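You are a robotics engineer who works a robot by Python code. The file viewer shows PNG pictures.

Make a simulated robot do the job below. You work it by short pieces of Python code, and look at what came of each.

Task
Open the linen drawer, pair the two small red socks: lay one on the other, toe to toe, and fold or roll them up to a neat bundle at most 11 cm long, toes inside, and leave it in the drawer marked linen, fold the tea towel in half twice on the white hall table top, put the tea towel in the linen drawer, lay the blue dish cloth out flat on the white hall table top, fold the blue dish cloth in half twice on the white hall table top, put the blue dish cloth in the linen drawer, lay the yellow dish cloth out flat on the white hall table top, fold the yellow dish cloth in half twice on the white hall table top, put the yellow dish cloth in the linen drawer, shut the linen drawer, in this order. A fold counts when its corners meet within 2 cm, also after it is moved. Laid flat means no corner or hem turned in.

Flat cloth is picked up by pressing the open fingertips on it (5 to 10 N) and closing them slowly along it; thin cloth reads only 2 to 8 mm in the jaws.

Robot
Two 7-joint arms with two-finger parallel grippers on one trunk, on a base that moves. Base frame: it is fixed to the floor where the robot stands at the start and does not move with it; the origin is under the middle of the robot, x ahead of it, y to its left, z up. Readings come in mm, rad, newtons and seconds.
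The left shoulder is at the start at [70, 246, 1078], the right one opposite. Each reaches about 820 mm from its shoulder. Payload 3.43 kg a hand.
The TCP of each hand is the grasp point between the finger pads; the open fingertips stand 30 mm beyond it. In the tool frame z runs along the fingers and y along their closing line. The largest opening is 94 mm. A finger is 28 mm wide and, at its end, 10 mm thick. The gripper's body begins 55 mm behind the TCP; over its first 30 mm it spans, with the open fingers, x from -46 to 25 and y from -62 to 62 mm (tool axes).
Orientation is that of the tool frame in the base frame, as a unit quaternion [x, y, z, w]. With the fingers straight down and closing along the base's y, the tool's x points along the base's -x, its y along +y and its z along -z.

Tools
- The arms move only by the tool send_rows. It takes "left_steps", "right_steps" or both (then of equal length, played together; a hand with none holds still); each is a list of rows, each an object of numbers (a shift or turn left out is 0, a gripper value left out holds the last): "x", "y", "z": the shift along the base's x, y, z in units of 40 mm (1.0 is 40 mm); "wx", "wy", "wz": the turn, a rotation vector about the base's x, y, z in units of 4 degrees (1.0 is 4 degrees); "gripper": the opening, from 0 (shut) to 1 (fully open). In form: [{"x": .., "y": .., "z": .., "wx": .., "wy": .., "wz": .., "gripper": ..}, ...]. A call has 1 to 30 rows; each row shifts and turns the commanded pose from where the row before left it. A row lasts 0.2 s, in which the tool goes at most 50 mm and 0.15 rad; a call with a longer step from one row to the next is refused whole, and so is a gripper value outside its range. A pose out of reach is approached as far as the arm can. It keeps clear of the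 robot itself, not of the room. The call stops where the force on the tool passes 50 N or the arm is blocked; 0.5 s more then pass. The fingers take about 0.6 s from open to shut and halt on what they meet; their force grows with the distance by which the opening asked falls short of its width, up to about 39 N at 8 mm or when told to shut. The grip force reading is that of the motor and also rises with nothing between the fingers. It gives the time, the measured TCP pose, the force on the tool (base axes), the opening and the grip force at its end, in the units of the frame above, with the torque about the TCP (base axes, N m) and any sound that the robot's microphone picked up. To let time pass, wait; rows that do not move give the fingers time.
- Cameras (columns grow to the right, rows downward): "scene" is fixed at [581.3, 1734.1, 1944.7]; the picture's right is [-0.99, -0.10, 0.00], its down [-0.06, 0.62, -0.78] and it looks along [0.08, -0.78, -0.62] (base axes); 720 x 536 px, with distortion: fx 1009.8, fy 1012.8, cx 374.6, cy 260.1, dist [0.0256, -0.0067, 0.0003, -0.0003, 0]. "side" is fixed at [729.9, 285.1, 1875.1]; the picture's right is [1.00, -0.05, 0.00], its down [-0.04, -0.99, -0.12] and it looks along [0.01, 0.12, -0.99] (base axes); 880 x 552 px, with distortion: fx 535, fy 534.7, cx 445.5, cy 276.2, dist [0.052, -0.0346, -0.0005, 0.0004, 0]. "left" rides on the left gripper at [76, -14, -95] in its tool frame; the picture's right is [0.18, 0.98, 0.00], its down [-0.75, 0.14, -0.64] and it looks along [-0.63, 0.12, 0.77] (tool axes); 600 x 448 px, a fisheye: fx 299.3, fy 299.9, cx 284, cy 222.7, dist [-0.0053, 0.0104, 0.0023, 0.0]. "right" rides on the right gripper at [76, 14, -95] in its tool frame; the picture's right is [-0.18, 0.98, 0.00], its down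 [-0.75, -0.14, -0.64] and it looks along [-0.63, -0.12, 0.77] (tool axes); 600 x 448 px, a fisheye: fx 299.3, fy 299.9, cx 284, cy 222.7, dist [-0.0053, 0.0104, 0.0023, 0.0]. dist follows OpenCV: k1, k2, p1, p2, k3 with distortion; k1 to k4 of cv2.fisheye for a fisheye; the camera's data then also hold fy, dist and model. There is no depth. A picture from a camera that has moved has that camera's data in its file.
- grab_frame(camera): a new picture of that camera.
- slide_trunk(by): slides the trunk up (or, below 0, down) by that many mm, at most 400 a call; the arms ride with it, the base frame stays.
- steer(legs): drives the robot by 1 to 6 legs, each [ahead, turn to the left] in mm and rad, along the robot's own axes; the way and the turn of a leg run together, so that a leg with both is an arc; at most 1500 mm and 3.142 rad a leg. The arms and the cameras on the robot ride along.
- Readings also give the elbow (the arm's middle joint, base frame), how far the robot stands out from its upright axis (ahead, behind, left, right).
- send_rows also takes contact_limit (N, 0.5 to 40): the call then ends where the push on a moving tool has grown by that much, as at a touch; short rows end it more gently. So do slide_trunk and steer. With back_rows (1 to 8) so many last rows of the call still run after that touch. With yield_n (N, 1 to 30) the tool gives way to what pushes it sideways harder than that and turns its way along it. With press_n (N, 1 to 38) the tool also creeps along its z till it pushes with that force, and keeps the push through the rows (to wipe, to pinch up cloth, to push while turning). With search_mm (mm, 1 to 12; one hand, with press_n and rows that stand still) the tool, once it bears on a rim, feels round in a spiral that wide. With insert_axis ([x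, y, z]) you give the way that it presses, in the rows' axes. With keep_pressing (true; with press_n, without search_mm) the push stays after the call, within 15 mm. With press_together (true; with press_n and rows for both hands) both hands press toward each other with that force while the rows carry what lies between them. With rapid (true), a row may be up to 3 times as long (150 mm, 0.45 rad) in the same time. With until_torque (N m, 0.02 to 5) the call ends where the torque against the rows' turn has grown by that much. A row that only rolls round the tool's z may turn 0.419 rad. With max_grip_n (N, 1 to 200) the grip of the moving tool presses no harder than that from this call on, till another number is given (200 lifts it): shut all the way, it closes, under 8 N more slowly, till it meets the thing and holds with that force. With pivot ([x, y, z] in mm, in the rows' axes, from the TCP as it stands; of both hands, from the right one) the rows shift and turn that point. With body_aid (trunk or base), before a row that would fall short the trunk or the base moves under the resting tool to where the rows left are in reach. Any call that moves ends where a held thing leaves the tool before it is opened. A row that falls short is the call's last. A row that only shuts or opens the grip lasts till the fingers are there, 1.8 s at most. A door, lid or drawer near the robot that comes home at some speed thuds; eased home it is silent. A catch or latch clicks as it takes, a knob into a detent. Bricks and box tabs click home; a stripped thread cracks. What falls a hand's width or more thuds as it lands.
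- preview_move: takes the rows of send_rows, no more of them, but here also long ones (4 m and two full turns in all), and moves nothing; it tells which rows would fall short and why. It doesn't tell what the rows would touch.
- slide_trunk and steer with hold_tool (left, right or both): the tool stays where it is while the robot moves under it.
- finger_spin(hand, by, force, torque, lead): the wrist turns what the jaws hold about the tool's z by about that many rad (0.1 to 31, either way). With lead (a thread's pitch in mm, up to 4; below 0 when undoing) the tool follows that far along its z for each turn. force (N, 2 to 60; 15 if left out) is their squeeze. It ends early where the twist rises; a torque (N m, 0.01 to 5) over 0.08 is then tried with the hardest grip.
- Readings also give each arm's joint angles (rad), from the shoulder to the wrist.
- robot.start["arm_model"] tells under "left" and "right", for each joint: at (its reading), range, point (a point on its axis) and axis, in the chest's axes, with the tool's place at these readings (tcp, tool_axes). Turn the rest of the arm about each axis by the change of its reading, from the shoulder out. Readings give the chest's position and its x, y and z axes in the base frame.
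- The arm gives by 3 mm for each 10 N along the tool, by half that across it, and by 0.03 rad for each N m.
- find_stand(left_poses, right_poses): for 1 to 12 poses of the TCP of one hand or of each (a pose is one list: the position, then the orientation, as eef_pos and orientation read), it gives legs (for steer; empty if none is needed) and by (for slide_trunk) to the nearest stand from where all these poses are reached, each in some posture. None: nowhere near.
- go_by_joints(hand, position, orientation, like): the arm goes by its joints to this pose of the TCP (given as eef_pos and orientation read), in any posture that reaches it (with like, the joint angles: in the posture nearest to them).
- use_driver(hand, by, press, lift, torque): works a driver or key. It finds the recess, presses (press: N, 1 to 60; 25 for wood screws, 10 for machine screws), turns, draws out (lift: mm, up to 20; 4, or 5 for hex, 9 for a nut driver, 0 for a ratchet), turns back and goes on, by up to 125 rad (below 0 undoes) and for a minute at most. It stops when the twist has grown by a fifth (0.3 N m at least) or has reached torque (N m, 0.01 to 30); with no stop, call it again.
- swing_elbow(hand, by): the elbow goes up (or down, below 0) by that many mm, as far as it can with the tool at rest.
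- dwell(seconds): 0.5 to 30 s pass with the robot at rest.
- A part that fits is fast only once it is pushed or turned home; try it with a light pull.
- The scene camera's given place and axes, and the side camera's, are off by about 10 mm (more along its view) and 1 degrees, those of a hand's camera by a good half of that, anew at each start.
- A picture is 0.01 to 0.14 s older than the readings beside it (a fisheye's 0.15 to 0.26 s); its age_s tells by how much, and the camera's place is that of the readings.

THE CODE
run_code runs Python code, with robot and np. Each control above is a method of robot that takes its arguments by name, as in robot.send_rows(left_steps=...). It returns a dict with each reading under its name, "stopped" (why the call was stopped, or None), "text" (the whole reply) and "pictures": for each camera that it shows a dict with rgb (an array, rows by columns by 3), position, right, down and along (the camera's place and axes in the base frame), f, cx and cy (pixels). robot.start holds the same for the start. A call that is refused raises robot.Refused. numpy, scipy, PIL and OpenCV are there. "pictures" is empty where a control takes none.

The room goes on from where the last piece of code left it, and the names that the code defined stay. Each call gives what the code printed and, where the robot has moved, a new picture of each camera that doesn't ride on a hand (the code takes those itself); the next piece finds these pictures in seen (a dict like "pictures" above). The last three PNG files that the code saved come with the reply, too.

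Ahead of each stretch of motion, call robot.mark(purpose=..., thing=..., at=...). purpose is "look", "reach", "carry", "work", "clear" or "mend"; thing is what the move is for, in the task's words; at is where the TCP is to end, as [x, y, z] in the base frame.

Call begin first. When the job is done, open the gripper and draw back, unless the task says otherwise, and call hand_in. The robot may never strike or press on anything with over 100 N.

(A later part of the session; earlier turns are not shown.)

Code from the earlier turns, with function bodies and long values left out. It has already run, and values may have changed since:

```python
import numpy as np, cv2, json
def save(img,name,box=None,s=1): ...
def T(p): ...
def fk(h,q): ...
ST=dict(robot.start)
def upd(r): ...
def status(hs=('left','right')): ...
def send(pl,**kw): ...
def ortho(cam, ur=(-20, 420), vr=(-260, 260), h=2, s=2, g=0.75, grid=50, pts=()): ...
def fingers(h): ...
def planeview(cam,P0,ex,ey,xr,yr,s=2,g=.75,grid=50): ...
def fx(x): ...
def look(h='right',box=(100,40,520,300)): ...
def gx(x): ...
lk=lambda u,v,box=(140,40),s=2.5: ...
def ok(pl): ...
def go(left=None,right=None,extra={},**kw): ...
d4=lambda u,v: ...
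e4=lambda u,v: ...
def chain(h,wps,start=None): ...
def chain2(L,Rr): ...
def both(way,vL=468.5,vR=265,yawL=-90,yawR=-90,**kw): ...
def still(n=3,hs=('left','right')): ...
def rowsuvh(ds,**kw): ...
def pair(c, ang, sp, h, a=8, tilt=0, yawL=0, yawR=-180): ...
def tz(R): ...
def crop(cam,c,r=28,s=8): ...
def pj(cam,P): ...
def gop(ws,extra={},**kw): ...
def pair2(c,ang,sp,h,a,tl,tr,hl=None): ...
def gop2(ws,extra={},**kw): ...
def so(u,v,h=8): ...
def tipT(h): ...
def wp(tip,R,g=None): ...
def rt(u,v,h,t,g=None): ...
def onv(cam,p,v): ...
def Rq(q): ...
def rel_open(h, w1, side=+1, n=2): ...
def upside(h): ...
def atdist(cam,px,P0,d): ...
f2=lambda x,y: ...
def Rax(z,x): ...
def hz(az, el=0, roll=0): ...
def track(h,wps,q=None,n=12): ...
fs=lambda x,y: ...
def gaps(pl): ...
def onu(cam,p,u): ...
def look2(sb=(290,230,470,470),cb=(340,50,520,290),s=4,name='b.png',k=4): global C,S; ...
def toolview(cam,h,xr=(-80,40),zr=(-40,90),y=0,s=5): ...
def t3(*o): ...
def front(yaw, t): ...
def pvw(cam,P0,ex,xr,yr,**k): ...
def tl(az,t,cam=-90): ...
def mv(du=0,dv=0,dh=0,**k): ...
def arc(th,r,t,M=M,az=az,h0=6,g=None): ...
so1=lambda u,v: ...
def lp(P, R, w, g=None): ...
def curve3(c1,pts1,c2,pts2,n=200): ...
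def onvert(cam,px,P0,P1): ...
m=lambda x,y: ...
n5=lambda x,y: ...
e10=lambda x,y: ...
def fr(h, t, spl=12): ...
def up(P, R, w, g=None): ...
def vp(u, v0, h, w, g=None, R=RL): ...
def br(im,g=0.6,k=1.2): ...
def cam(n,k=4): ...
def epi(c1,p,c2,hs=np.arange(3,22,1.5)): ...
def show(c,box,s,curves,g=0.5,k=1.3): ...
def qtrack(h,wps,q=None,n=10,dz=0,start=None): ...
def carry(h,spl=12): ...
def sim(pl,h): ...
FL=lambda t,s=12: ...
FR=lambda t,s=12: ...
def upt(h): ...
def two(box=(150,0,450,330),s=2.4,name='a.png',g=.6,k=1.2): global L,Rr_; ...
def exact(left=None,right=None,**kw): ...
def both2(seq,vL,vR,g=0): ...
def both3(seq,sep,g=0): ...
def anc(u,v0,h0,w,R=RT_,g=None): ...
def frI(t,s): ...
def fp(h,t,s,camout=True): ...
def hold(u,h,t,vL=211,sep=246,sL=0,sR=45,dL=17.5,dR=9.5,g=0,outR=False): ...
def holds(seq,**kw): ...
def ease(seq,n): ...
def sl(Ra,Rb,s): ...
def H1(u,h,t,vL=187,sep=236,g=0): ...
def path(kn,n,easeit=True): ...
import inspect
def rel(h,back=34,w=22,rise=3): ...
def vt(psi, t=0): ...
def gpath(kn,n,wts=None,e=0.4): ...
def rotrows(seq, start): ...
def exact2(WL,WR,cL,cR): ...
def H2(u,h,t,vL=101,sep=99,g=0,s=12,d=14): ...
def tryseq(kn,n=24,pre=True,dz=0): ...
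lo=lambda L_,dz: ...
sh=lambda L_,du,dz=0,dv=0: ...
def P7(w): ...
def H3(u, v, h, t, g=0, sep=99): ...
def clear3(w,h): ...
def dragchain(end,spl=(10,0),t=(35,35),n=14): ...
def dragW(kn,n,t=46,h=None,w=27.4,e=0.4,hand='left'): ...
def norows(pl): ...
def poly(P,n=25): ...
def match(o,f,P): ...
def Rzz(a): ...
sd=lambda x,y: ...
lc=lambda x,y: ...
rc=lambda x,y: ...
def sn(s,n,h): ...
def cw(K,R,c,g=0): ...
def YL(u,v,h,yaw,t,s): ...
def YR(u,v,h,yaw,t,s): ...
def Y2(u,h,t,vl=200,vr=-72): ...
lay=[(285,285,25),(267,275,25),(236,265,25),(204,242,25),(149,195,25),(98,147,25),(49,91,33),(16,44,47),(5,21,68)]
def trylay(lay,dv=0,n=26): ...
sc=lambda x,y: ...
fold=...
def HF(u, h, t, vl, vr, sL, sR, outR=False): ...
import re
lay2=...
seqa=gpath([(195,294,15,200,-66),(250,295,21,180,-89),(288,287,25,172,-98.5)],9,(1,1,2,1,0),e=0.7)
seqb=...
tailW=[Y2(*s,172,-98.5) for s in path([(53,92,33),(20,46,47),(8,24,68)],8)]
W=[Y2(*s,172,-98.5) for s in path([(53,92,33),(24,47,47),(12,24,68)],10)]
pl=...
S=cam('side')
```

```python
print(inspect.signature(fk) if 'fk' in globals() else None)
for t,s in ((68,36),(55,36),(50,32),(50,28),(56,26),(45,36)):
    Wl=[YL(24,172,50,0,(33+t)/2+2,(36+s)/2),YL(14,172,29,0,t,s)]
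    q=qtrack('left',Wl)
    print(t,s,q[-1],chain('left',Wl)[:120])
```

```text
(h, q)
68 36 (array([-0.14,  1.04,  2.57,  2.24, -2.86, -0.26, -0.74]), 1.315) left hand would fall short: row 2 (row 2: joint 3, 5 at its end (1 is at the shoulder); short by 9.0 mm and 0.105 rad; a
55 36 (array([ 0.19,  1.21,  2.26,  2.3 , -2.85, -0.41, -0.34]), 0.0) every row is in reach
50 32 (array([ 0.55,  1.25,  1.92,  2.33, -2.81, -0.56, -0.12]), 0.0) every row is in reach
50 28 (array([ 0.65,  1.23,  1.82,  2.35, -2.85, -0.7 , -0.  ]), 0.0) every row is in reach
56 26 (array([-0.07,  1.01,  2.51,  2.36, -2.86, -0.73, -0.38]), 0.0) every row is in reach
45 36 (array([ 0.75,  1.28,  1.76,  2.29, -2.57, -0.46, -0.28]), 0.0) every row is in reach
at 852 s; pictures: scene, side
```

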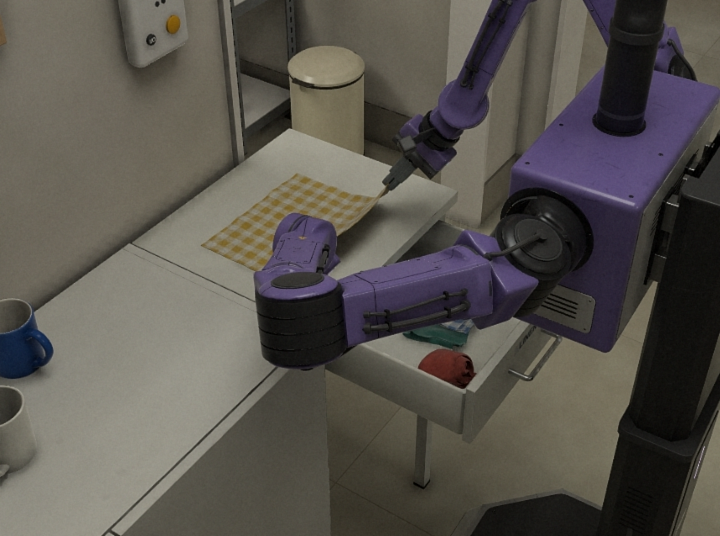

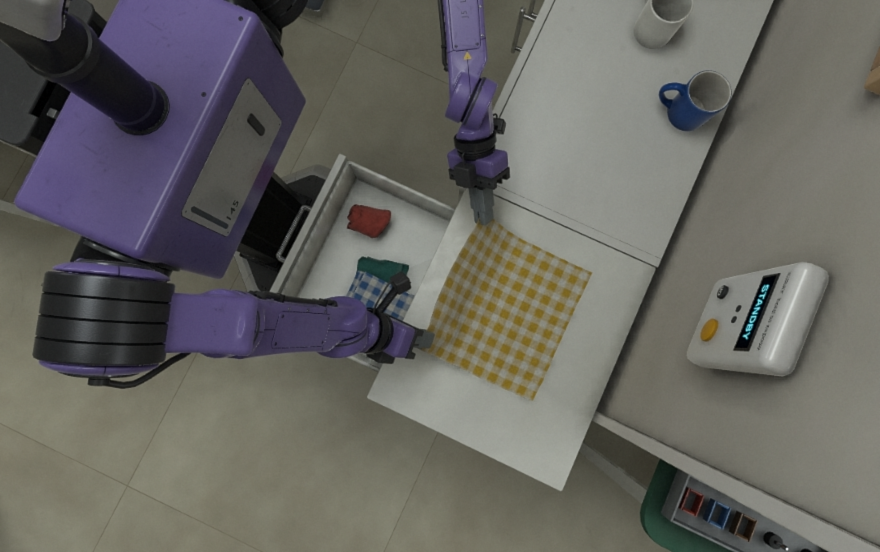

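```python
sa=path([(53,92,33),(24,47,47),(12,24,68)],10)
WR=[Y2(*s,172,-98.5)[1] for s in sa]
WL=[YL(s[0]+8*((i+1)/10)**2,172,s[1]+7*((i+1)/10)**2,0,33+12*(i+1)/10,36-2*(i+1)/10) for i,s in enumerate(sa)]
pl=exact(WL,WR)
if ok(pl):
    robot.mark(purpose='work',thing='yellow dish cloth',at=list(map(float,WL[-1][0])))
    r=send(pl);status();print(T(np.array(ST['left_elbow'])))
    WL,WR=rel('left',36),rel('right',34)
    pl=exact(WL,WR)
    if r['stopped'] is None and ok(pl):
        robot.mark(purpose='clear',thing='yellow dish cloth',at=list(map(float,WL[-1][0])))
        r=send(pl)
status()
S=cam('side');C=cam('scene')
save(ortho(S,(-60,400),(-200,240),3,2.2,g=.7),'b.png')
two((0,0,600,448),1.3,'c.png')
```

```text
left tcp [ 15.7 175.2  36. ] tip [ 33.3 158.4  18.5] z [ 0.59 -0.56 -0.58] x [ 0.4   0.83 -0.39] F [ 1.3  0.  -1.7] w 1.8 g 38.7 q [ 1.35  1.23  1.15  2.29 -2.84 -0.46  0.13]
right tcp [ -3.  -83.8  30. ] tip [ 24.5 -79.1  18.9] z [ 0.92  0.16 -0.37] x [-0.14  0.99  0.06] F [ 0.3 -2.3  3.7] w 1.8 g 37.5 q [ 2.02 -0.32  0.27  2.36 -0.32  1.9   1.02]
t 854.8 stopped None chest [-413.   28.  329.]
[-245.74  545.48  291.07]
left tcp [-14.  175.1  46.8] tip [  3.6 158.4  29.1] z [ 0.59 -0.55 -0.59] x [ 0.4   0.83 -0.39] F [ 0.9  0.  -0.8] w 21.6 g 0.0 q [ 1.36  1.31  1.13  2.4  -2.85 -0.52  0.13]
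right tcp [-33.3 -83.8  42.1] tip [ -5.8 -79.1  31. ] z [ 0.92  0.16 -0.37] x [-0.14  0.99  0.06] F [ 0.7 -2.7  3.1] w 22.0 g 0.1 q [ 1.98 -0.17  0.35  2.45 -0.48  2.09  0.77]
t 857.1 stopped None chest [-413.   28.  328.]
at 857 s; pictures: scene, side, b.png, c.png
```

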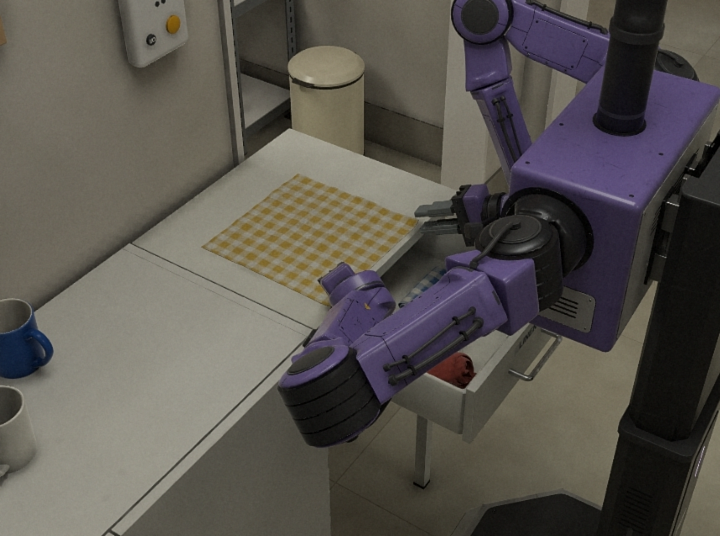

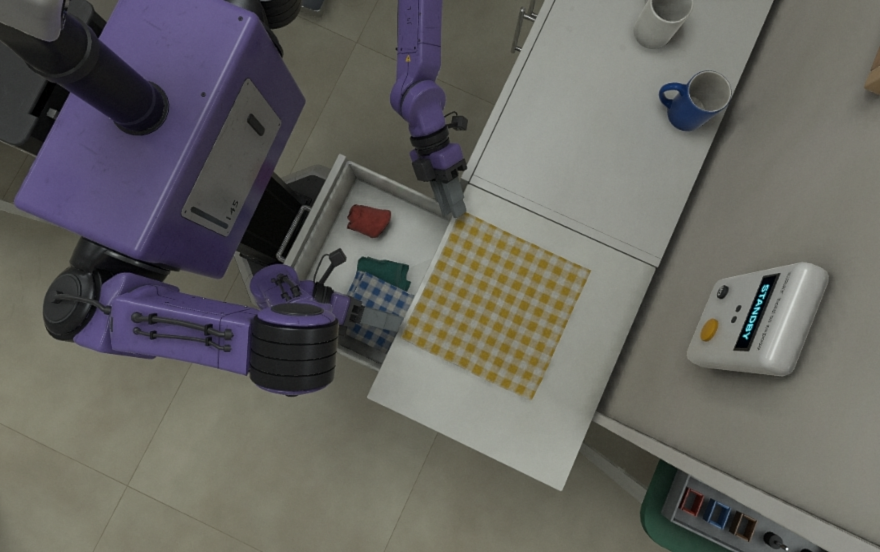

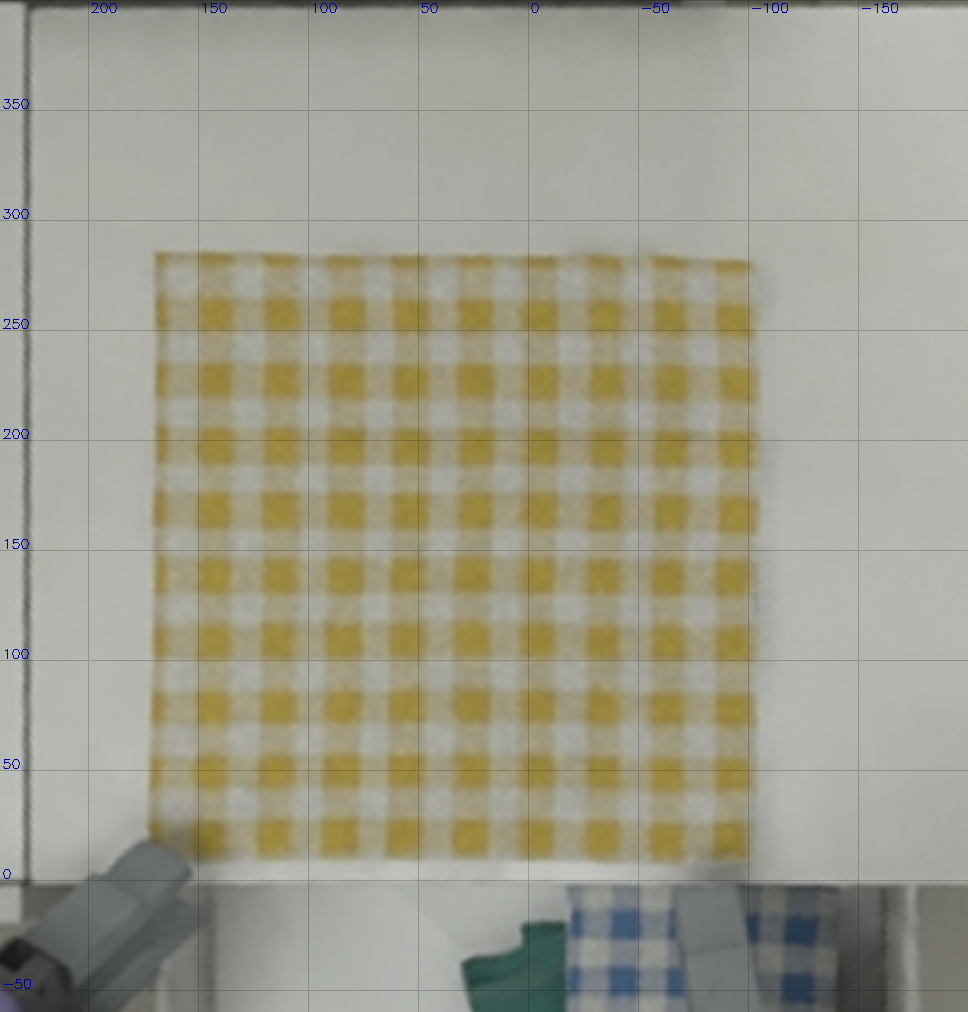

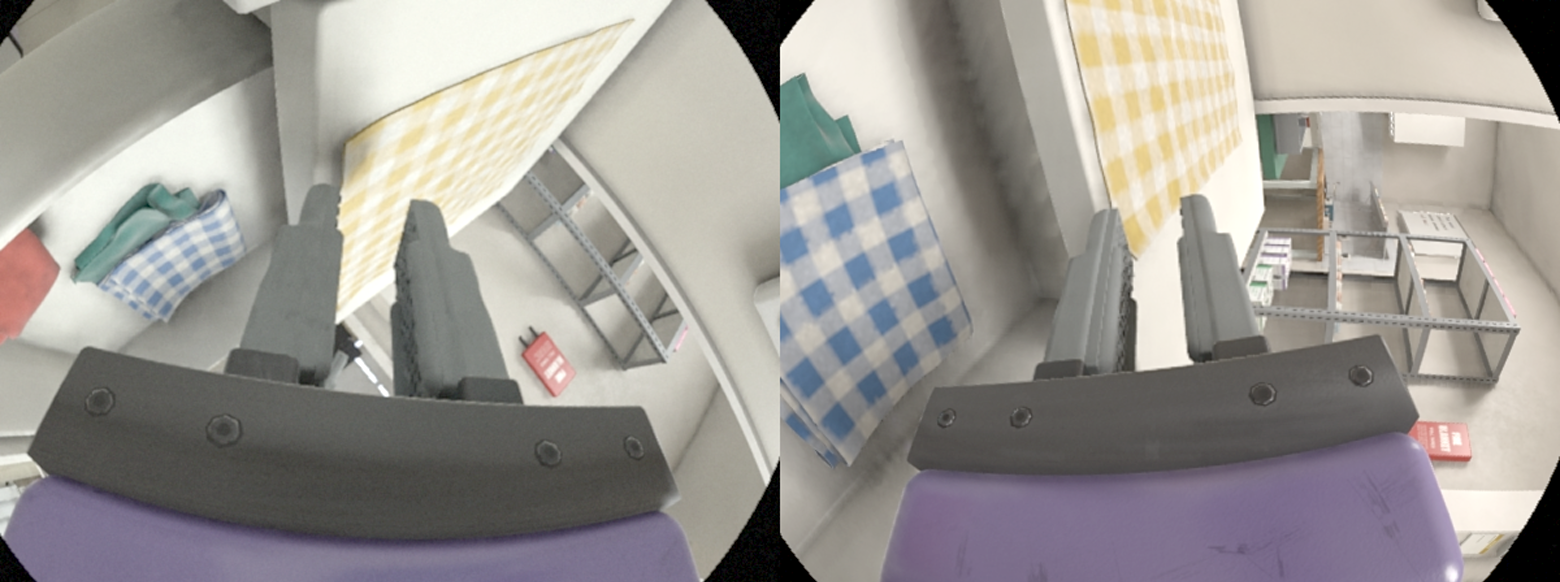

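```python
print(T(np.array(ST['right_elbow'])))
WR=[lp((50,-83,14),fp('right',68,0,False),22)]
robot.mark(purpose='reach',thing='yellow dish cloth',at=list(map(float,WR[-1][0])))
r=upd(robot.swing_elbow(hand='right',by=-190));status();print(T(np.array(ST['right_elbow'])))
C=cam('scene',6);save(br(C['rgb'],.7,1.3),'a.png',box=(190,160,440,320),s=4.5)
pre=[(lp((20,155,30),fp('left',58,15),22),lp((20,-83,30),fp('right',68,4,False),22)),(lp((50,152,14),fp('left',68,0),22),lp((50,-83,14),fp('right',68,0,False),22)),(lp((20,152,14),fp('left',68,0),22),lp((20,-83,14),fp('right',68,0,False),22))]
def HY(u,h,t,vL=152.5,sep=235.5,g=0): return hold(u,h,t,vL=vL,sep=sep,sL=0,sR=0,dL=16,dR=16,g=g)
for mid in ([(-18,30,63),(-2,75,43),(10,135,22)],[(-14,28,66),(20,70,45),(28,135,20)]):
    fold2=[(-45,10,76),(-20,8,76)]+mid+[(5,200,8),(-62,261,0),(50,245,0),(250,132,10),(180,130,12),(106,97,36),(82,66,50),(58,23,66)]
    W=pre+[HY(*s) for s in fold2]
    print(chain2([a for a,b in W],[b for a,b in W]))
```

```text
[ -65.3  -147.06  415.07]
left tcp [-13.5 175.3  46.6] tip [  4.1 158.6  28.9] z [ 0.59 -0.55 -0.59] x [ 0.4   0.83 -0.39] F [ 1.3 -0.7 -1.6] w 21.6 g 0.1 q [ 1.36  1.31  1.13  2.4  -2.85 -0.51  0.13]
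right tcp [-33.1 -83.5  41.9] tip [ -5.6 -78.8  30.7] z [ 0.91  0.16 -0.37] x [-0.14  0.99  0.06] F [ 0.5 -2.7  3.1] w 22.0 g 0.0 q [ 1.09  0.93  1.05  2.45 -1.1   1.81 -0.23]
t 859.4 stopped None chest [-413.   28.  329.]
[-162.07 -425.69  227.07]
left hand would fall short: row 1, 2, 3, 4, 5, 6, 7 (row 1: joint 3, 5 at its end (1 is at the shoulder); short by 4.0 mm and 0.087 rad; another posture of the arm reaches the last pose; with body_aid the robot looks for a place from which the rows are in reach)
left hand would fall short: row 1, 2, 3, 4, 5, 6, 7 (row 1: joint 3, 5 at its end (1 is at the shoulder); short by 4.0 mm and 0.087 rad; another posture of the arm reaches the last pose; with body_aid the robot looks for a place from which the rows are in reach)
at 859 s; pictures: scene, side, a.png
```

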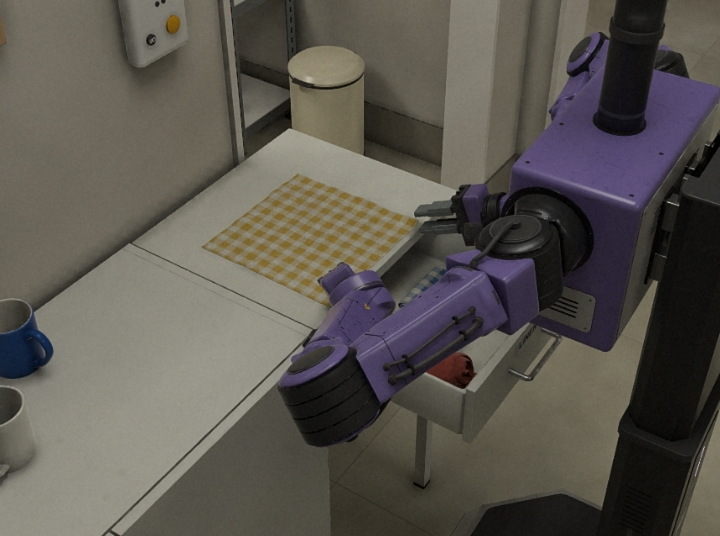

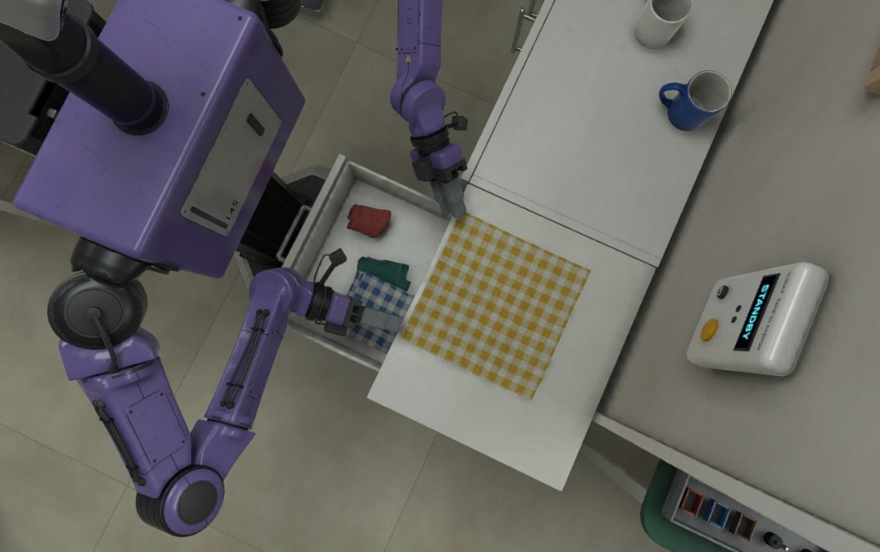

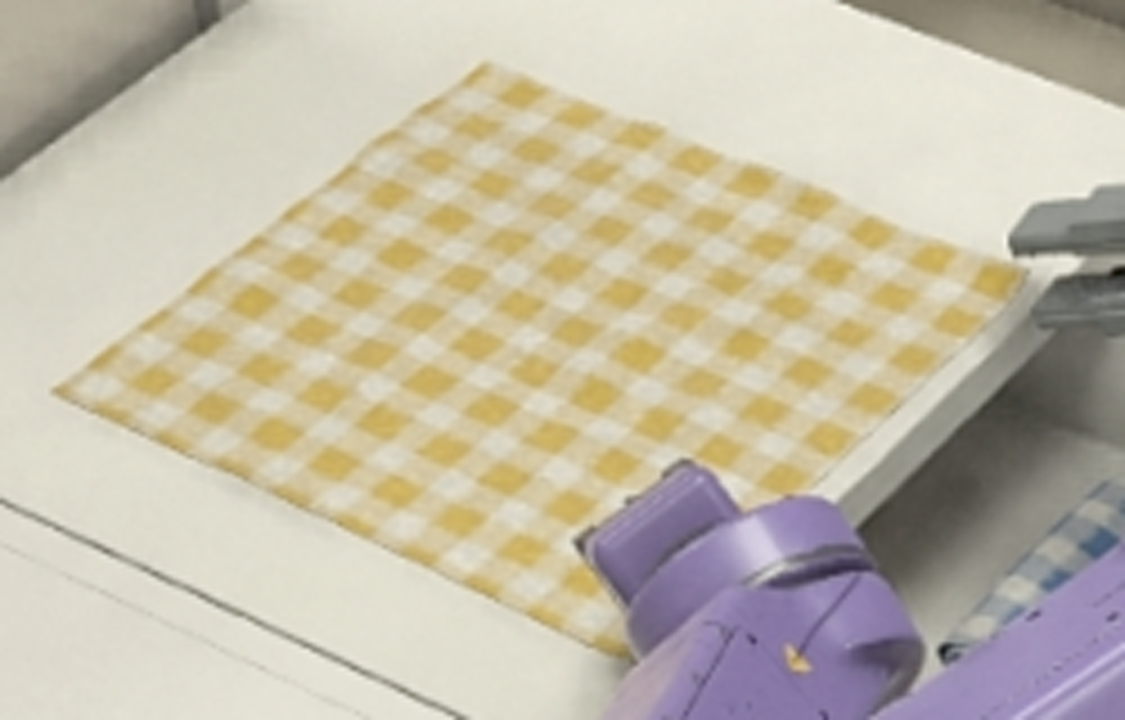

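```python
foldL=[HY(*s)[0] for s in [(-45,10,76),(-20,8,76),(-14,28,66),(20,70,45),(28,135,20),(5,200,8),(-62,261,0),(50,245,0),(250,132,10),(180,130,12),(106,97,36),(82,66,50),(58,23,66)]]
for t1,s1 in ((45,0),(38,0),(30,0),(45,-10),(38,-12)):
    P=[lp((15,155,30),fp('left',(45+t1)/2,(34+s1)/2),22),lp((40,152,25),fp('left',t1,s1),22),lp((50,152,12),fp('left',t1,s1),22),lp((20,152,12),fp('left',t1,s1),22),wp((5,152,45),fp('left',(t1+76)/2,s1/2))]
    print(t1,s1,chain('left',P+foldL)[:200]);print([q[0] for q in qtrack('left',P+foldL[:2])][1::2])
```

```text
45 0 every row is in reach
[array([ 1.42,  0.8 ,  1.22,  2.31, -2.28, -1.65,  0.67]), array([ 1.8 ,  0.58,  0.81,  2.35, -2.26, -1.53,  0.99]), array([ 1.45,  0.29,  0.57,  2.28, -2.28, -2.63,  1.95])]
38 0 every row is in reach
[array([ 1.48,  0.79,  1.24,  2.27, -2.1 , -1.58,  0.58]), array([ 1.75,  0.67,  0.93,  2.32, -2.13, -1.46,  0.78]), array([ 1.45,  0.3 ,  0.57,  2.28, -2.29, -2.63,  1.94])]
30 0 every row is in reach
[array([ 1.57,  0.77,  1.23,  2.21, -1.89, -1.51,  0.47]), array([ 1.76,  0.69,  0.99,  2.26, -1.94, -1.38,  0.6 ]), array([ 1.44,  0.31,  0.57,  2.28, -2.3 , -2.62,  1.93])]
45 -10 every row is in reach
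[array([ 1.57,  0.58,  1.09,  2.24, -2.02, -1.88,  0.93]), array([ 1.87,  0.35,  0.79,  2.27, -1.97, -1.69,  1.17]), array([ 1.46,  0.28,  0.56,  2.28, -2.26, -2.64,  1.97])]
38 -12 every row is in reach
[array([ 1.64,  0.55,  1.1 ,  2.18, -1.84, -1.82,  0.85]), array([ 1.87,  0.38,  0.85,  2.22, -1.83, -1.62,  1.  ]), array([ 1.46,  0.28,  0.56,  2.28, -2.25, -2.64,  1.97])]
at 859 s; pictures: scene, side
```

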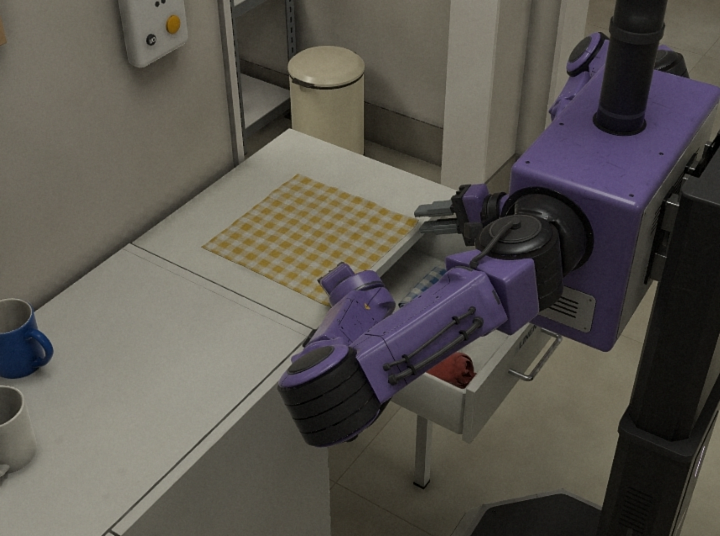

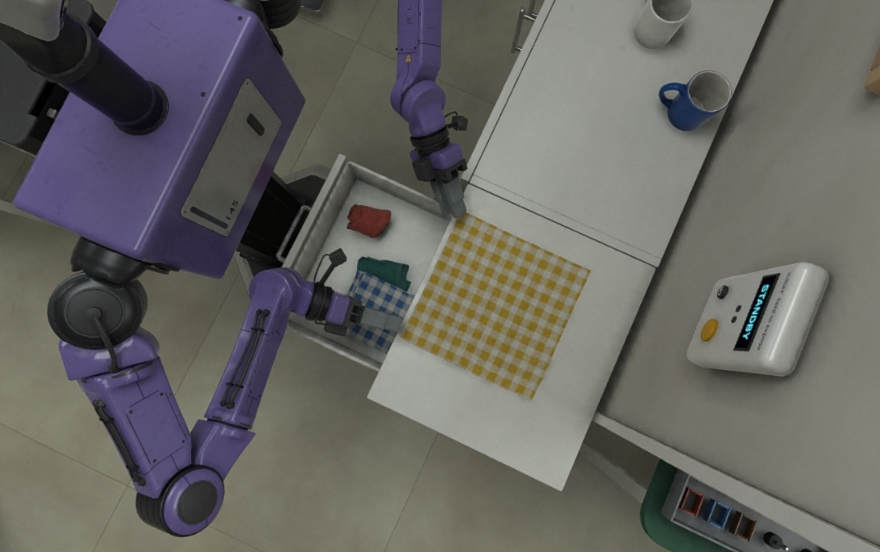

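```python
l0=upt('left')[1];r0=upt('right')[1];print(l0,r0)
sL_=gpath([(*l0,45,34),(8,156,33,45,22),(36,153,28,45,5),(49,152,18,45,0),(49,152,11.5,45,0)],11,(1,1,1,2,2))
sR_=gpath([(*r0,68,9),(2,-80,29,68,6),(32,-82,28,68,1.5),(47,-83,19,68,0),(47,-83,12,68,0)],11,(1,1,1,2,2))
WL=[lp(s[:3],fp('left',s[3],s[4]),22) for s in sL_];WR=[lp(s[:3],fp('right',s[3],s[4],False),22) for s in sR_]
pl=exact(WL,WR)
if ok(pl):
    robot.mark(purpose='reach',thing='yellow dish cloth',at=list(map(float,WL[-1][0])))
    r=send(pl)
status();print(upt('left')[1],upt('right')[1])
```

```text
[ -3.53 158.71  21.24] [ -9.79 -78.84  20.5 ]
left tcp [ 35.3 152.1  41.1] tip [ 56.5 151.9  19.9] z [ 0.71 -0.01 -0.71] x [-0.    1.   -0.01] F [ 1.2 -0.7  2.2] w 21.2 g 0.0 q [ 1.34  0.8   1.26  2.27 -2.34 -1.61  0.62]
right tcp [ 23.1 -83.4  34.8] tip [ 50.9 -83.2  23.7] z [ 0.93  0.01 -0.37] x [-0.01  1.   -0.  ] F [ 0.9 -2.7  6.8] w 21.2 g 0.0 q [ 1.13  0.81  1.15  2.28 -0.97  1.91 -0.29]
t 862.2 stopped None chest [-414.   28.  328.]
[ 49.04 151.87  12.39] [ 47.03 -83.25  13.86]
at 862 s; pictures: scene, side
```

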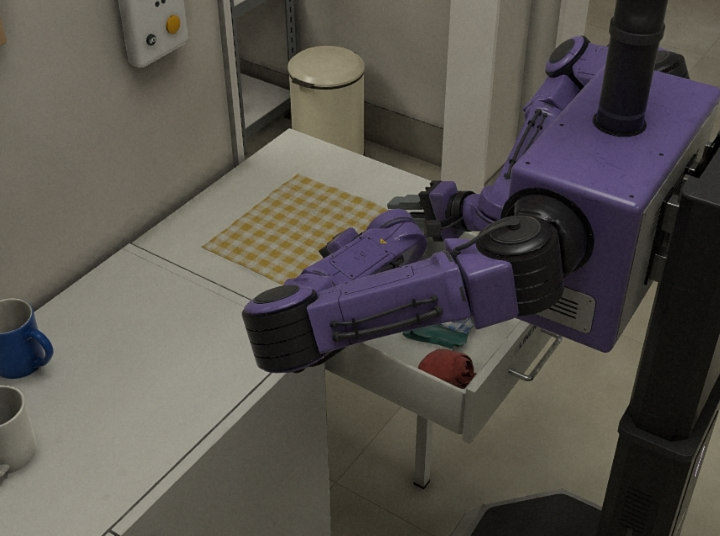

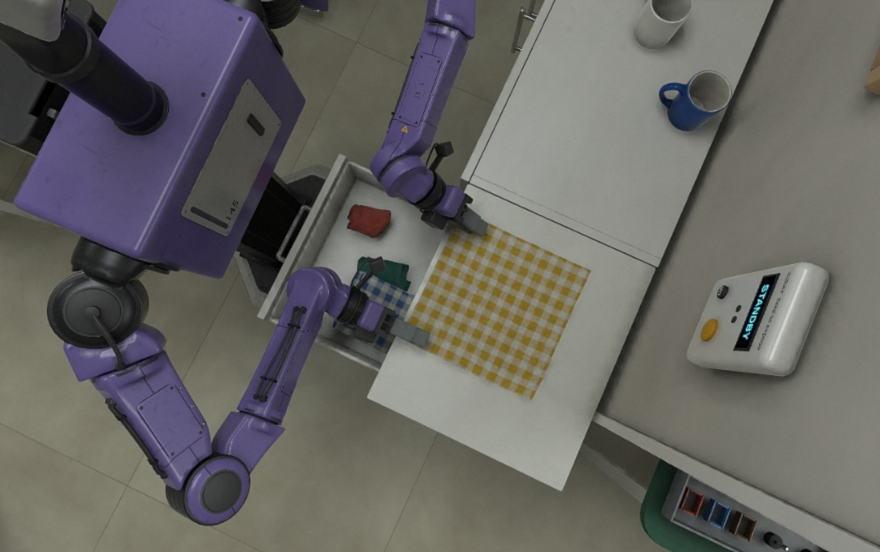

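```python
fr_=np.array([.1,.28,.52,.76,.92,1])
WL=[lp((49-31*f,152,11.5),fp('left',45,0),22) for f in fr_];WR=[lp((47-29*f,-83,12),fp('right',68,0,False),22) for f in fr_]
cL0=lp((49,152,11.5),fp('left',45,0),22);cR0=lp((47,-83,12),fp('right',68,0,False),22)
tipL=T(WL[-1][0]+30*WL[-1][1][:,2]);tipR=T(WR[-1][0]+30*WR[-1][1][:,2])
sL_=gpath([(*tipL,45,22),(24,152,34,48,24),(0,152,42,60,28),(-28,152,30,71,30),(-35,152,14,75,30),(-30,152,4.2,76,30)],12,(1,1,1,2.6,0))
sR_=gpath([(*tipR,68,22),(20,-83,34,69,24),(-2,-83,40,72,28),(-28,-83,30,75,30),(-35,-83,14,76,30),(-30,-83,4.2,76,30)],12,(1,1,1,2.6,0))
WL2=[wp(s[:3],fp('left',s[3],0),s[4]) for s in sL_];WR2=[wp(s[:3],fp('right',s[3],0,False),s[4]) for s in sR_]
pl=exact2(WL+WL2,WR+WR2,cL0,cR0)
if ok(pl):
    robot.mark(purpose='work',thing='yellow dish cloth',at=list(map(float,WL[-1][0])))
    r=send({k:v[:6] for k,v in pl.items()})
    robot.mark(purpose='reach',thing='yellow dish cloth',at=list(map(float,WL2[-1][0])))
    r=send({k:v[6:] for k,v in pl.items()})
status()
S=cam('side')
save(ortho(S,(-80,280),(-150,220),3,2.8,g=.7),'b.png')
two((150,0,450,300),2.5,'c.png')
```

```text
left tcp [-58.7 152.   11.5] tip [-29.6 151.9   4.2] z [ 0.97 -0.   -0.24] x [ 0.  1. -0.] F [ 3.4 -0.   0.5] w 28.8 g 0.1 q [ 1.17  0.6   0.81  2.28 -2.84 -2.35  1.39]
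right tcp [-59.4 -83.6  11.9] tip [-30.3 -83.5   4.8] z [ 0.97  0.   -0.23] x [-0.  1. -0.] F [-0.2 -3.4  4.3] w 30.2 g 0.1 q [ 0.93  0.73  1.01  2.28 -1.57  2.3  -0.47]
t 866.7 stopped None chest [-413.   28.  329.]
at 867 s; pictures: scene, side, b.png, c.png
```

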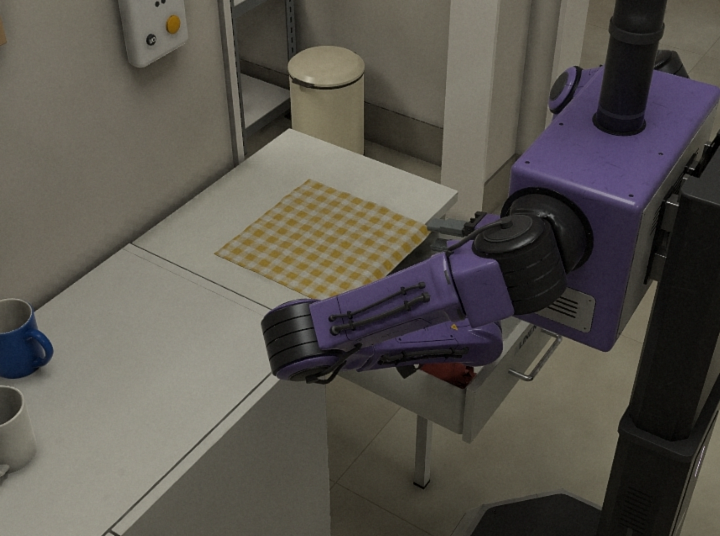

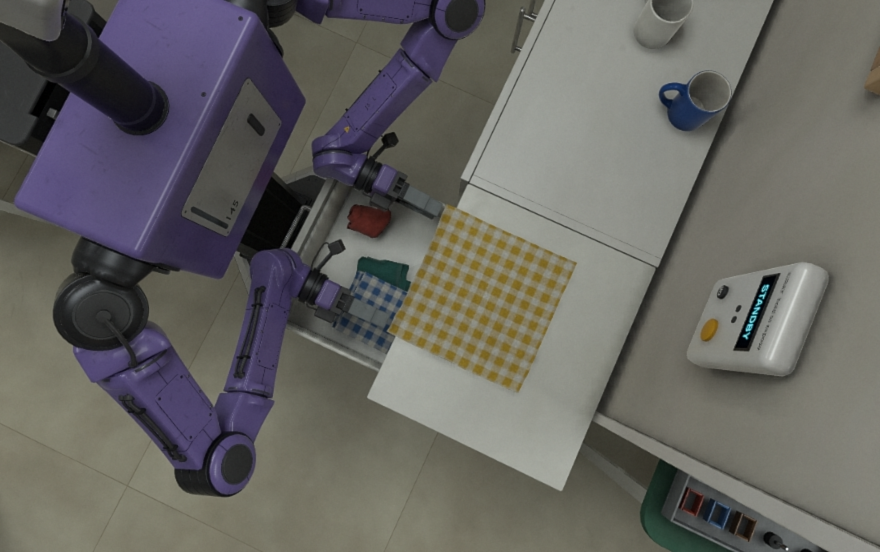

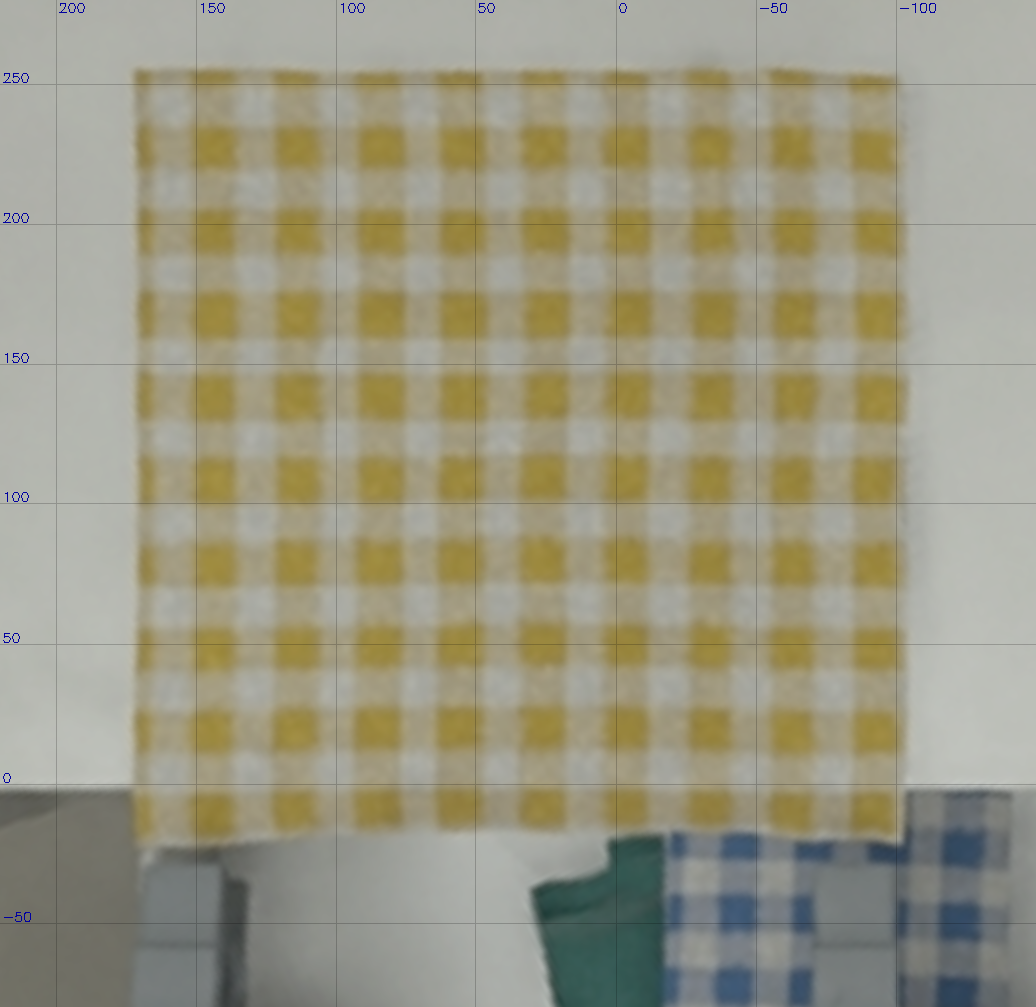

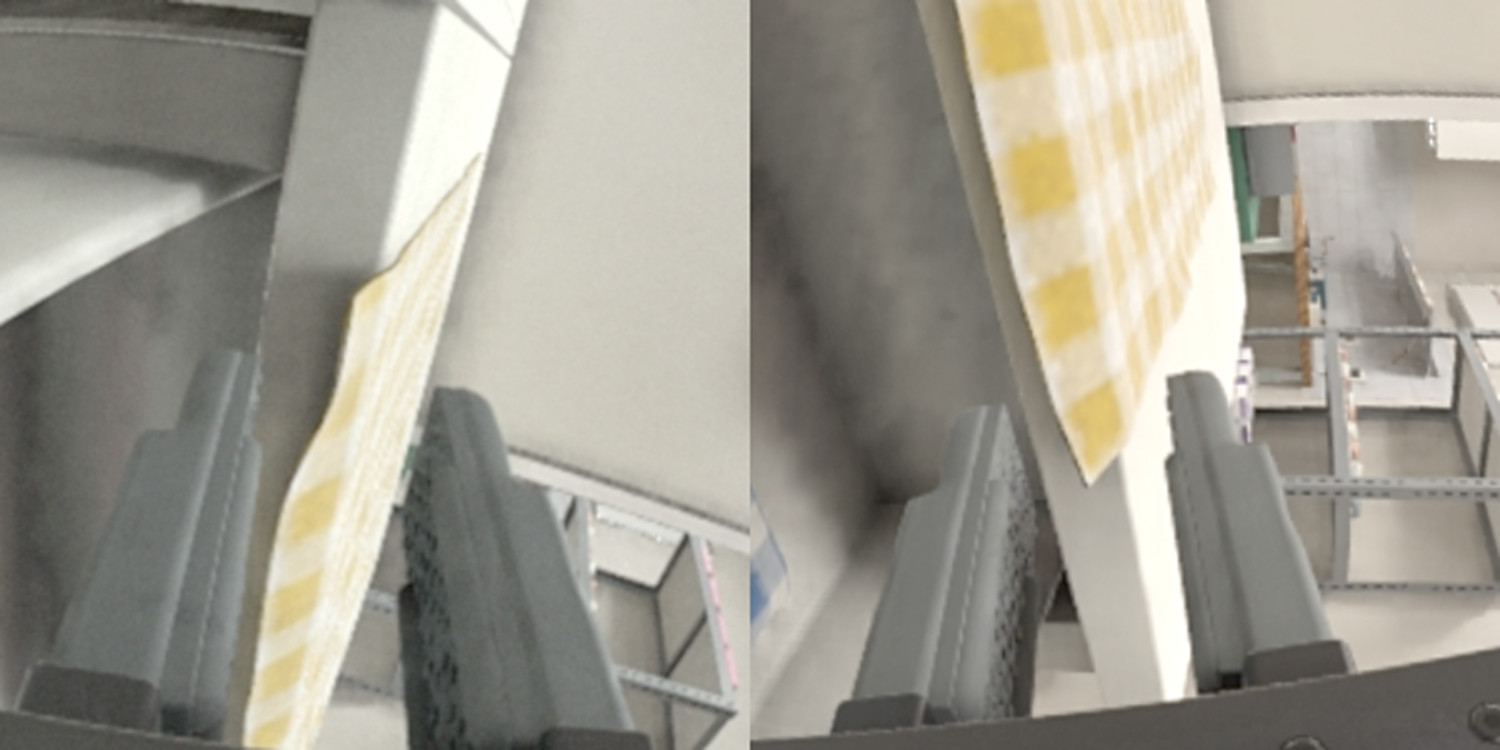

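```python
import inspect
status()
```

```text
left tcp [-58.7 152.   11.5] tip [-29.6 151.9   4.2] z [ 0.97 -0.   -0.24] x [ 0.  1. -0.] F [ 3.4 -0.   0.5] w 28.8 g 0.1 q [ 1.17  0.6   0.81  2.28 -2.84 -2.35  1.39]
right tcp [-59.4 -83.6  11.9] tip [-30.3 -83.5   4.8] z [ 0.97  0.   -0.23] x [-0.  1. -0.] F [-0.2 -3.4  4.3] w 30.2 g 0.1 q [ 0.93  0.73  1.01  2.28 -1.57  2.3  -0.47]
t 866.7 stopped None chest [-413.   28.  329.]
at 867 s; pictures: none, as the robot has not moved
```

```python
S=cam('side');save(ortho(S,(-80,330),(-230,260),3,2),'o.png')
two()
print(upt('left'),upt('right'))
```

```text
(array([-26.11, 151.98,  18.17]), array([-33.08, 151.88,  -9.77])) (array([-26.72, -83.42,  19.51]), array([-33.8 , -83.49,  -9.85]))
at 867 s; pictures: o.png, a.png
```

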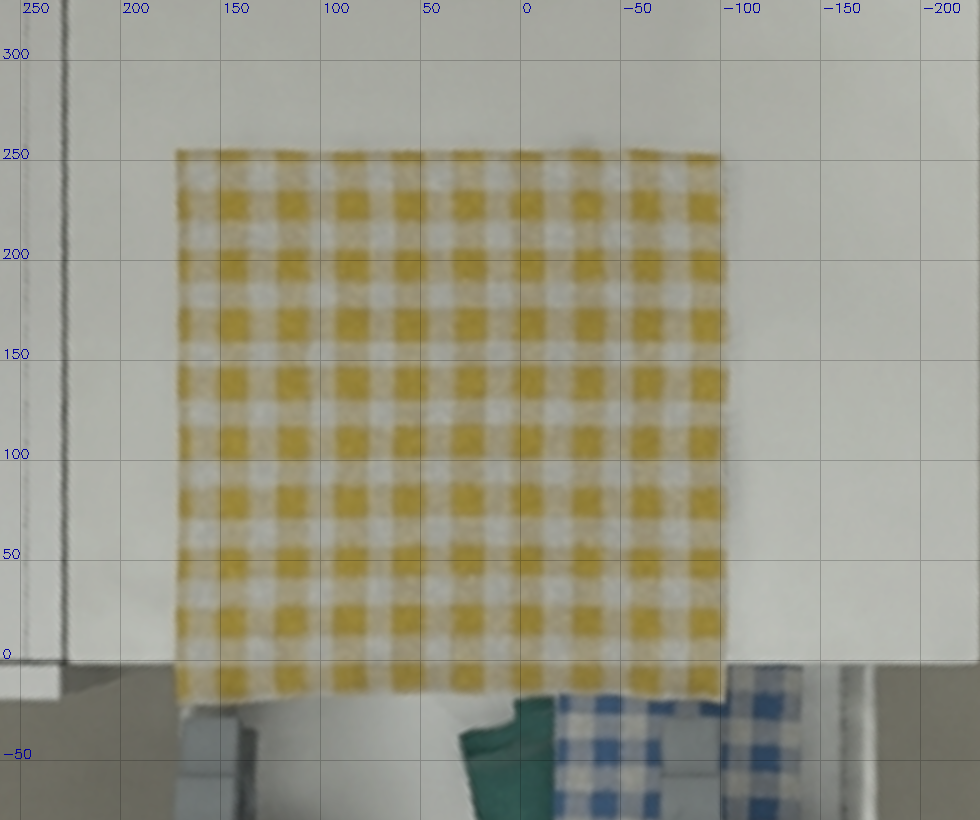

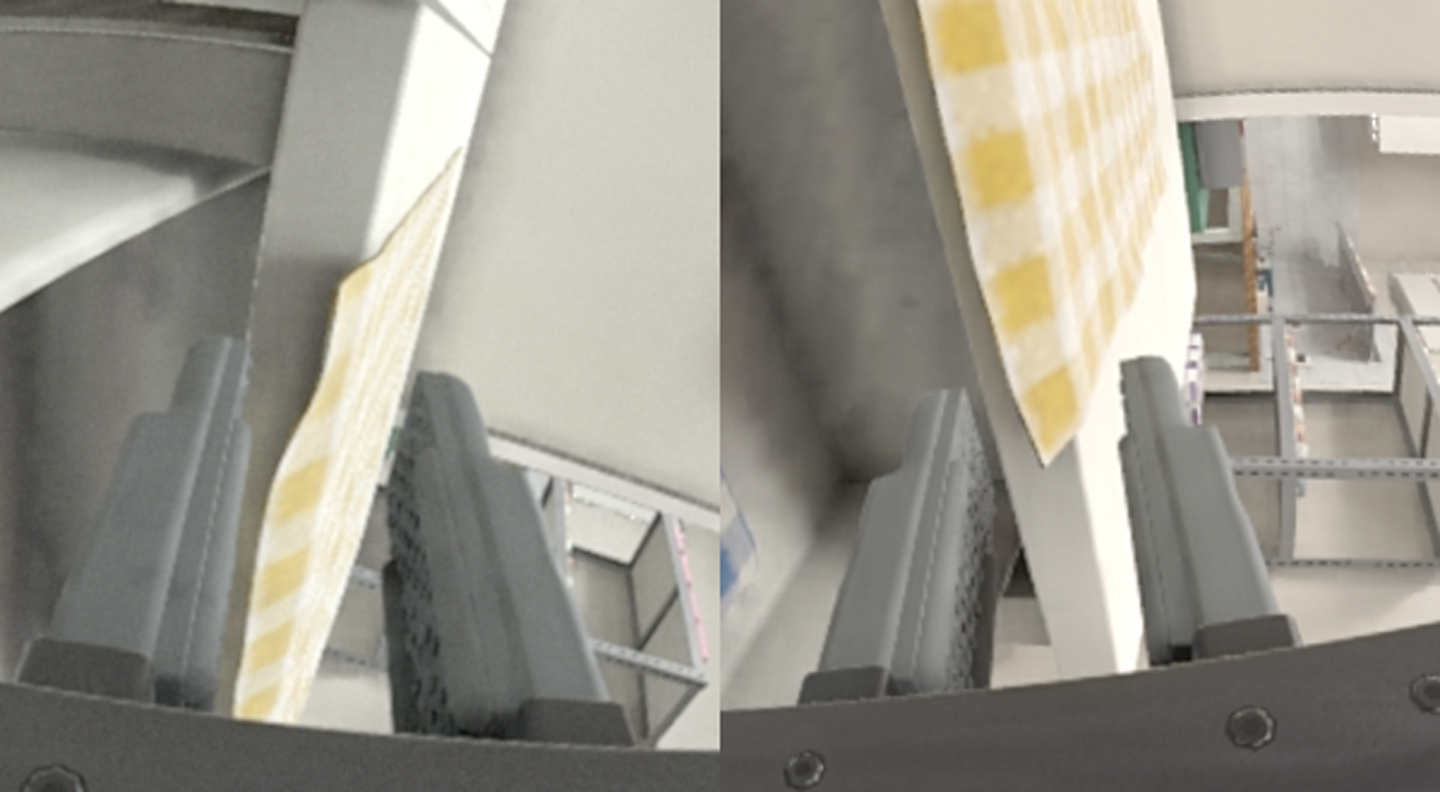

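```python
seq=[(-24,30),(-15,30),(-8,25),(-5,18),(-4.5,10),(-4.5,4),(-4.5,0),(-4.5,0)]
WL=[wp((u,152.3,4.5),fp('left',76,0),g) for u,g in seq]
WR=[wp((u,-83.3,4.5),fp('right',76,0,False),g) for u,g in seq]
pl=exact(WL,WR)
if ok(pl):
    robot.mark(purpose='reach',thing='yellow dish cloth',at=list(map(float,WR[-1][0])))
    r=send(pl);cL,cR=WL[-1],WR[-1]
status();two()
S=cam('side');save(ortho(S,(-80,330),(-230,260),3,2),'o.png')
```

```text
left tcp [-33.9 152.2  12.6] tip [ -4.8 152.1   5.6] z [ 0.97 -0.   -0.23] x [ 0.  1. -0.] F [2.4 0.4 3.2] w 1.8 g 39.2 q [ 1.33  0.51  0.72  2.24 -2.7  -2.33  1.51]
right tcp [-33.7 -83.4  11.9] tip [ -4.6 -83.4   4.6] z [ 0.97  0.   -0.24] x [-0.  1. -0.] F [ 0.  -2.9  5.9] w 1.8 g 34.4 q [ 1.    0.73  1.02  2.26 -1.43  2.2  -0.38]
t 869.4 stopped None chest [-414.   28.  329.]
at 869 s; pictures: scene, side, a.png, o.png
```

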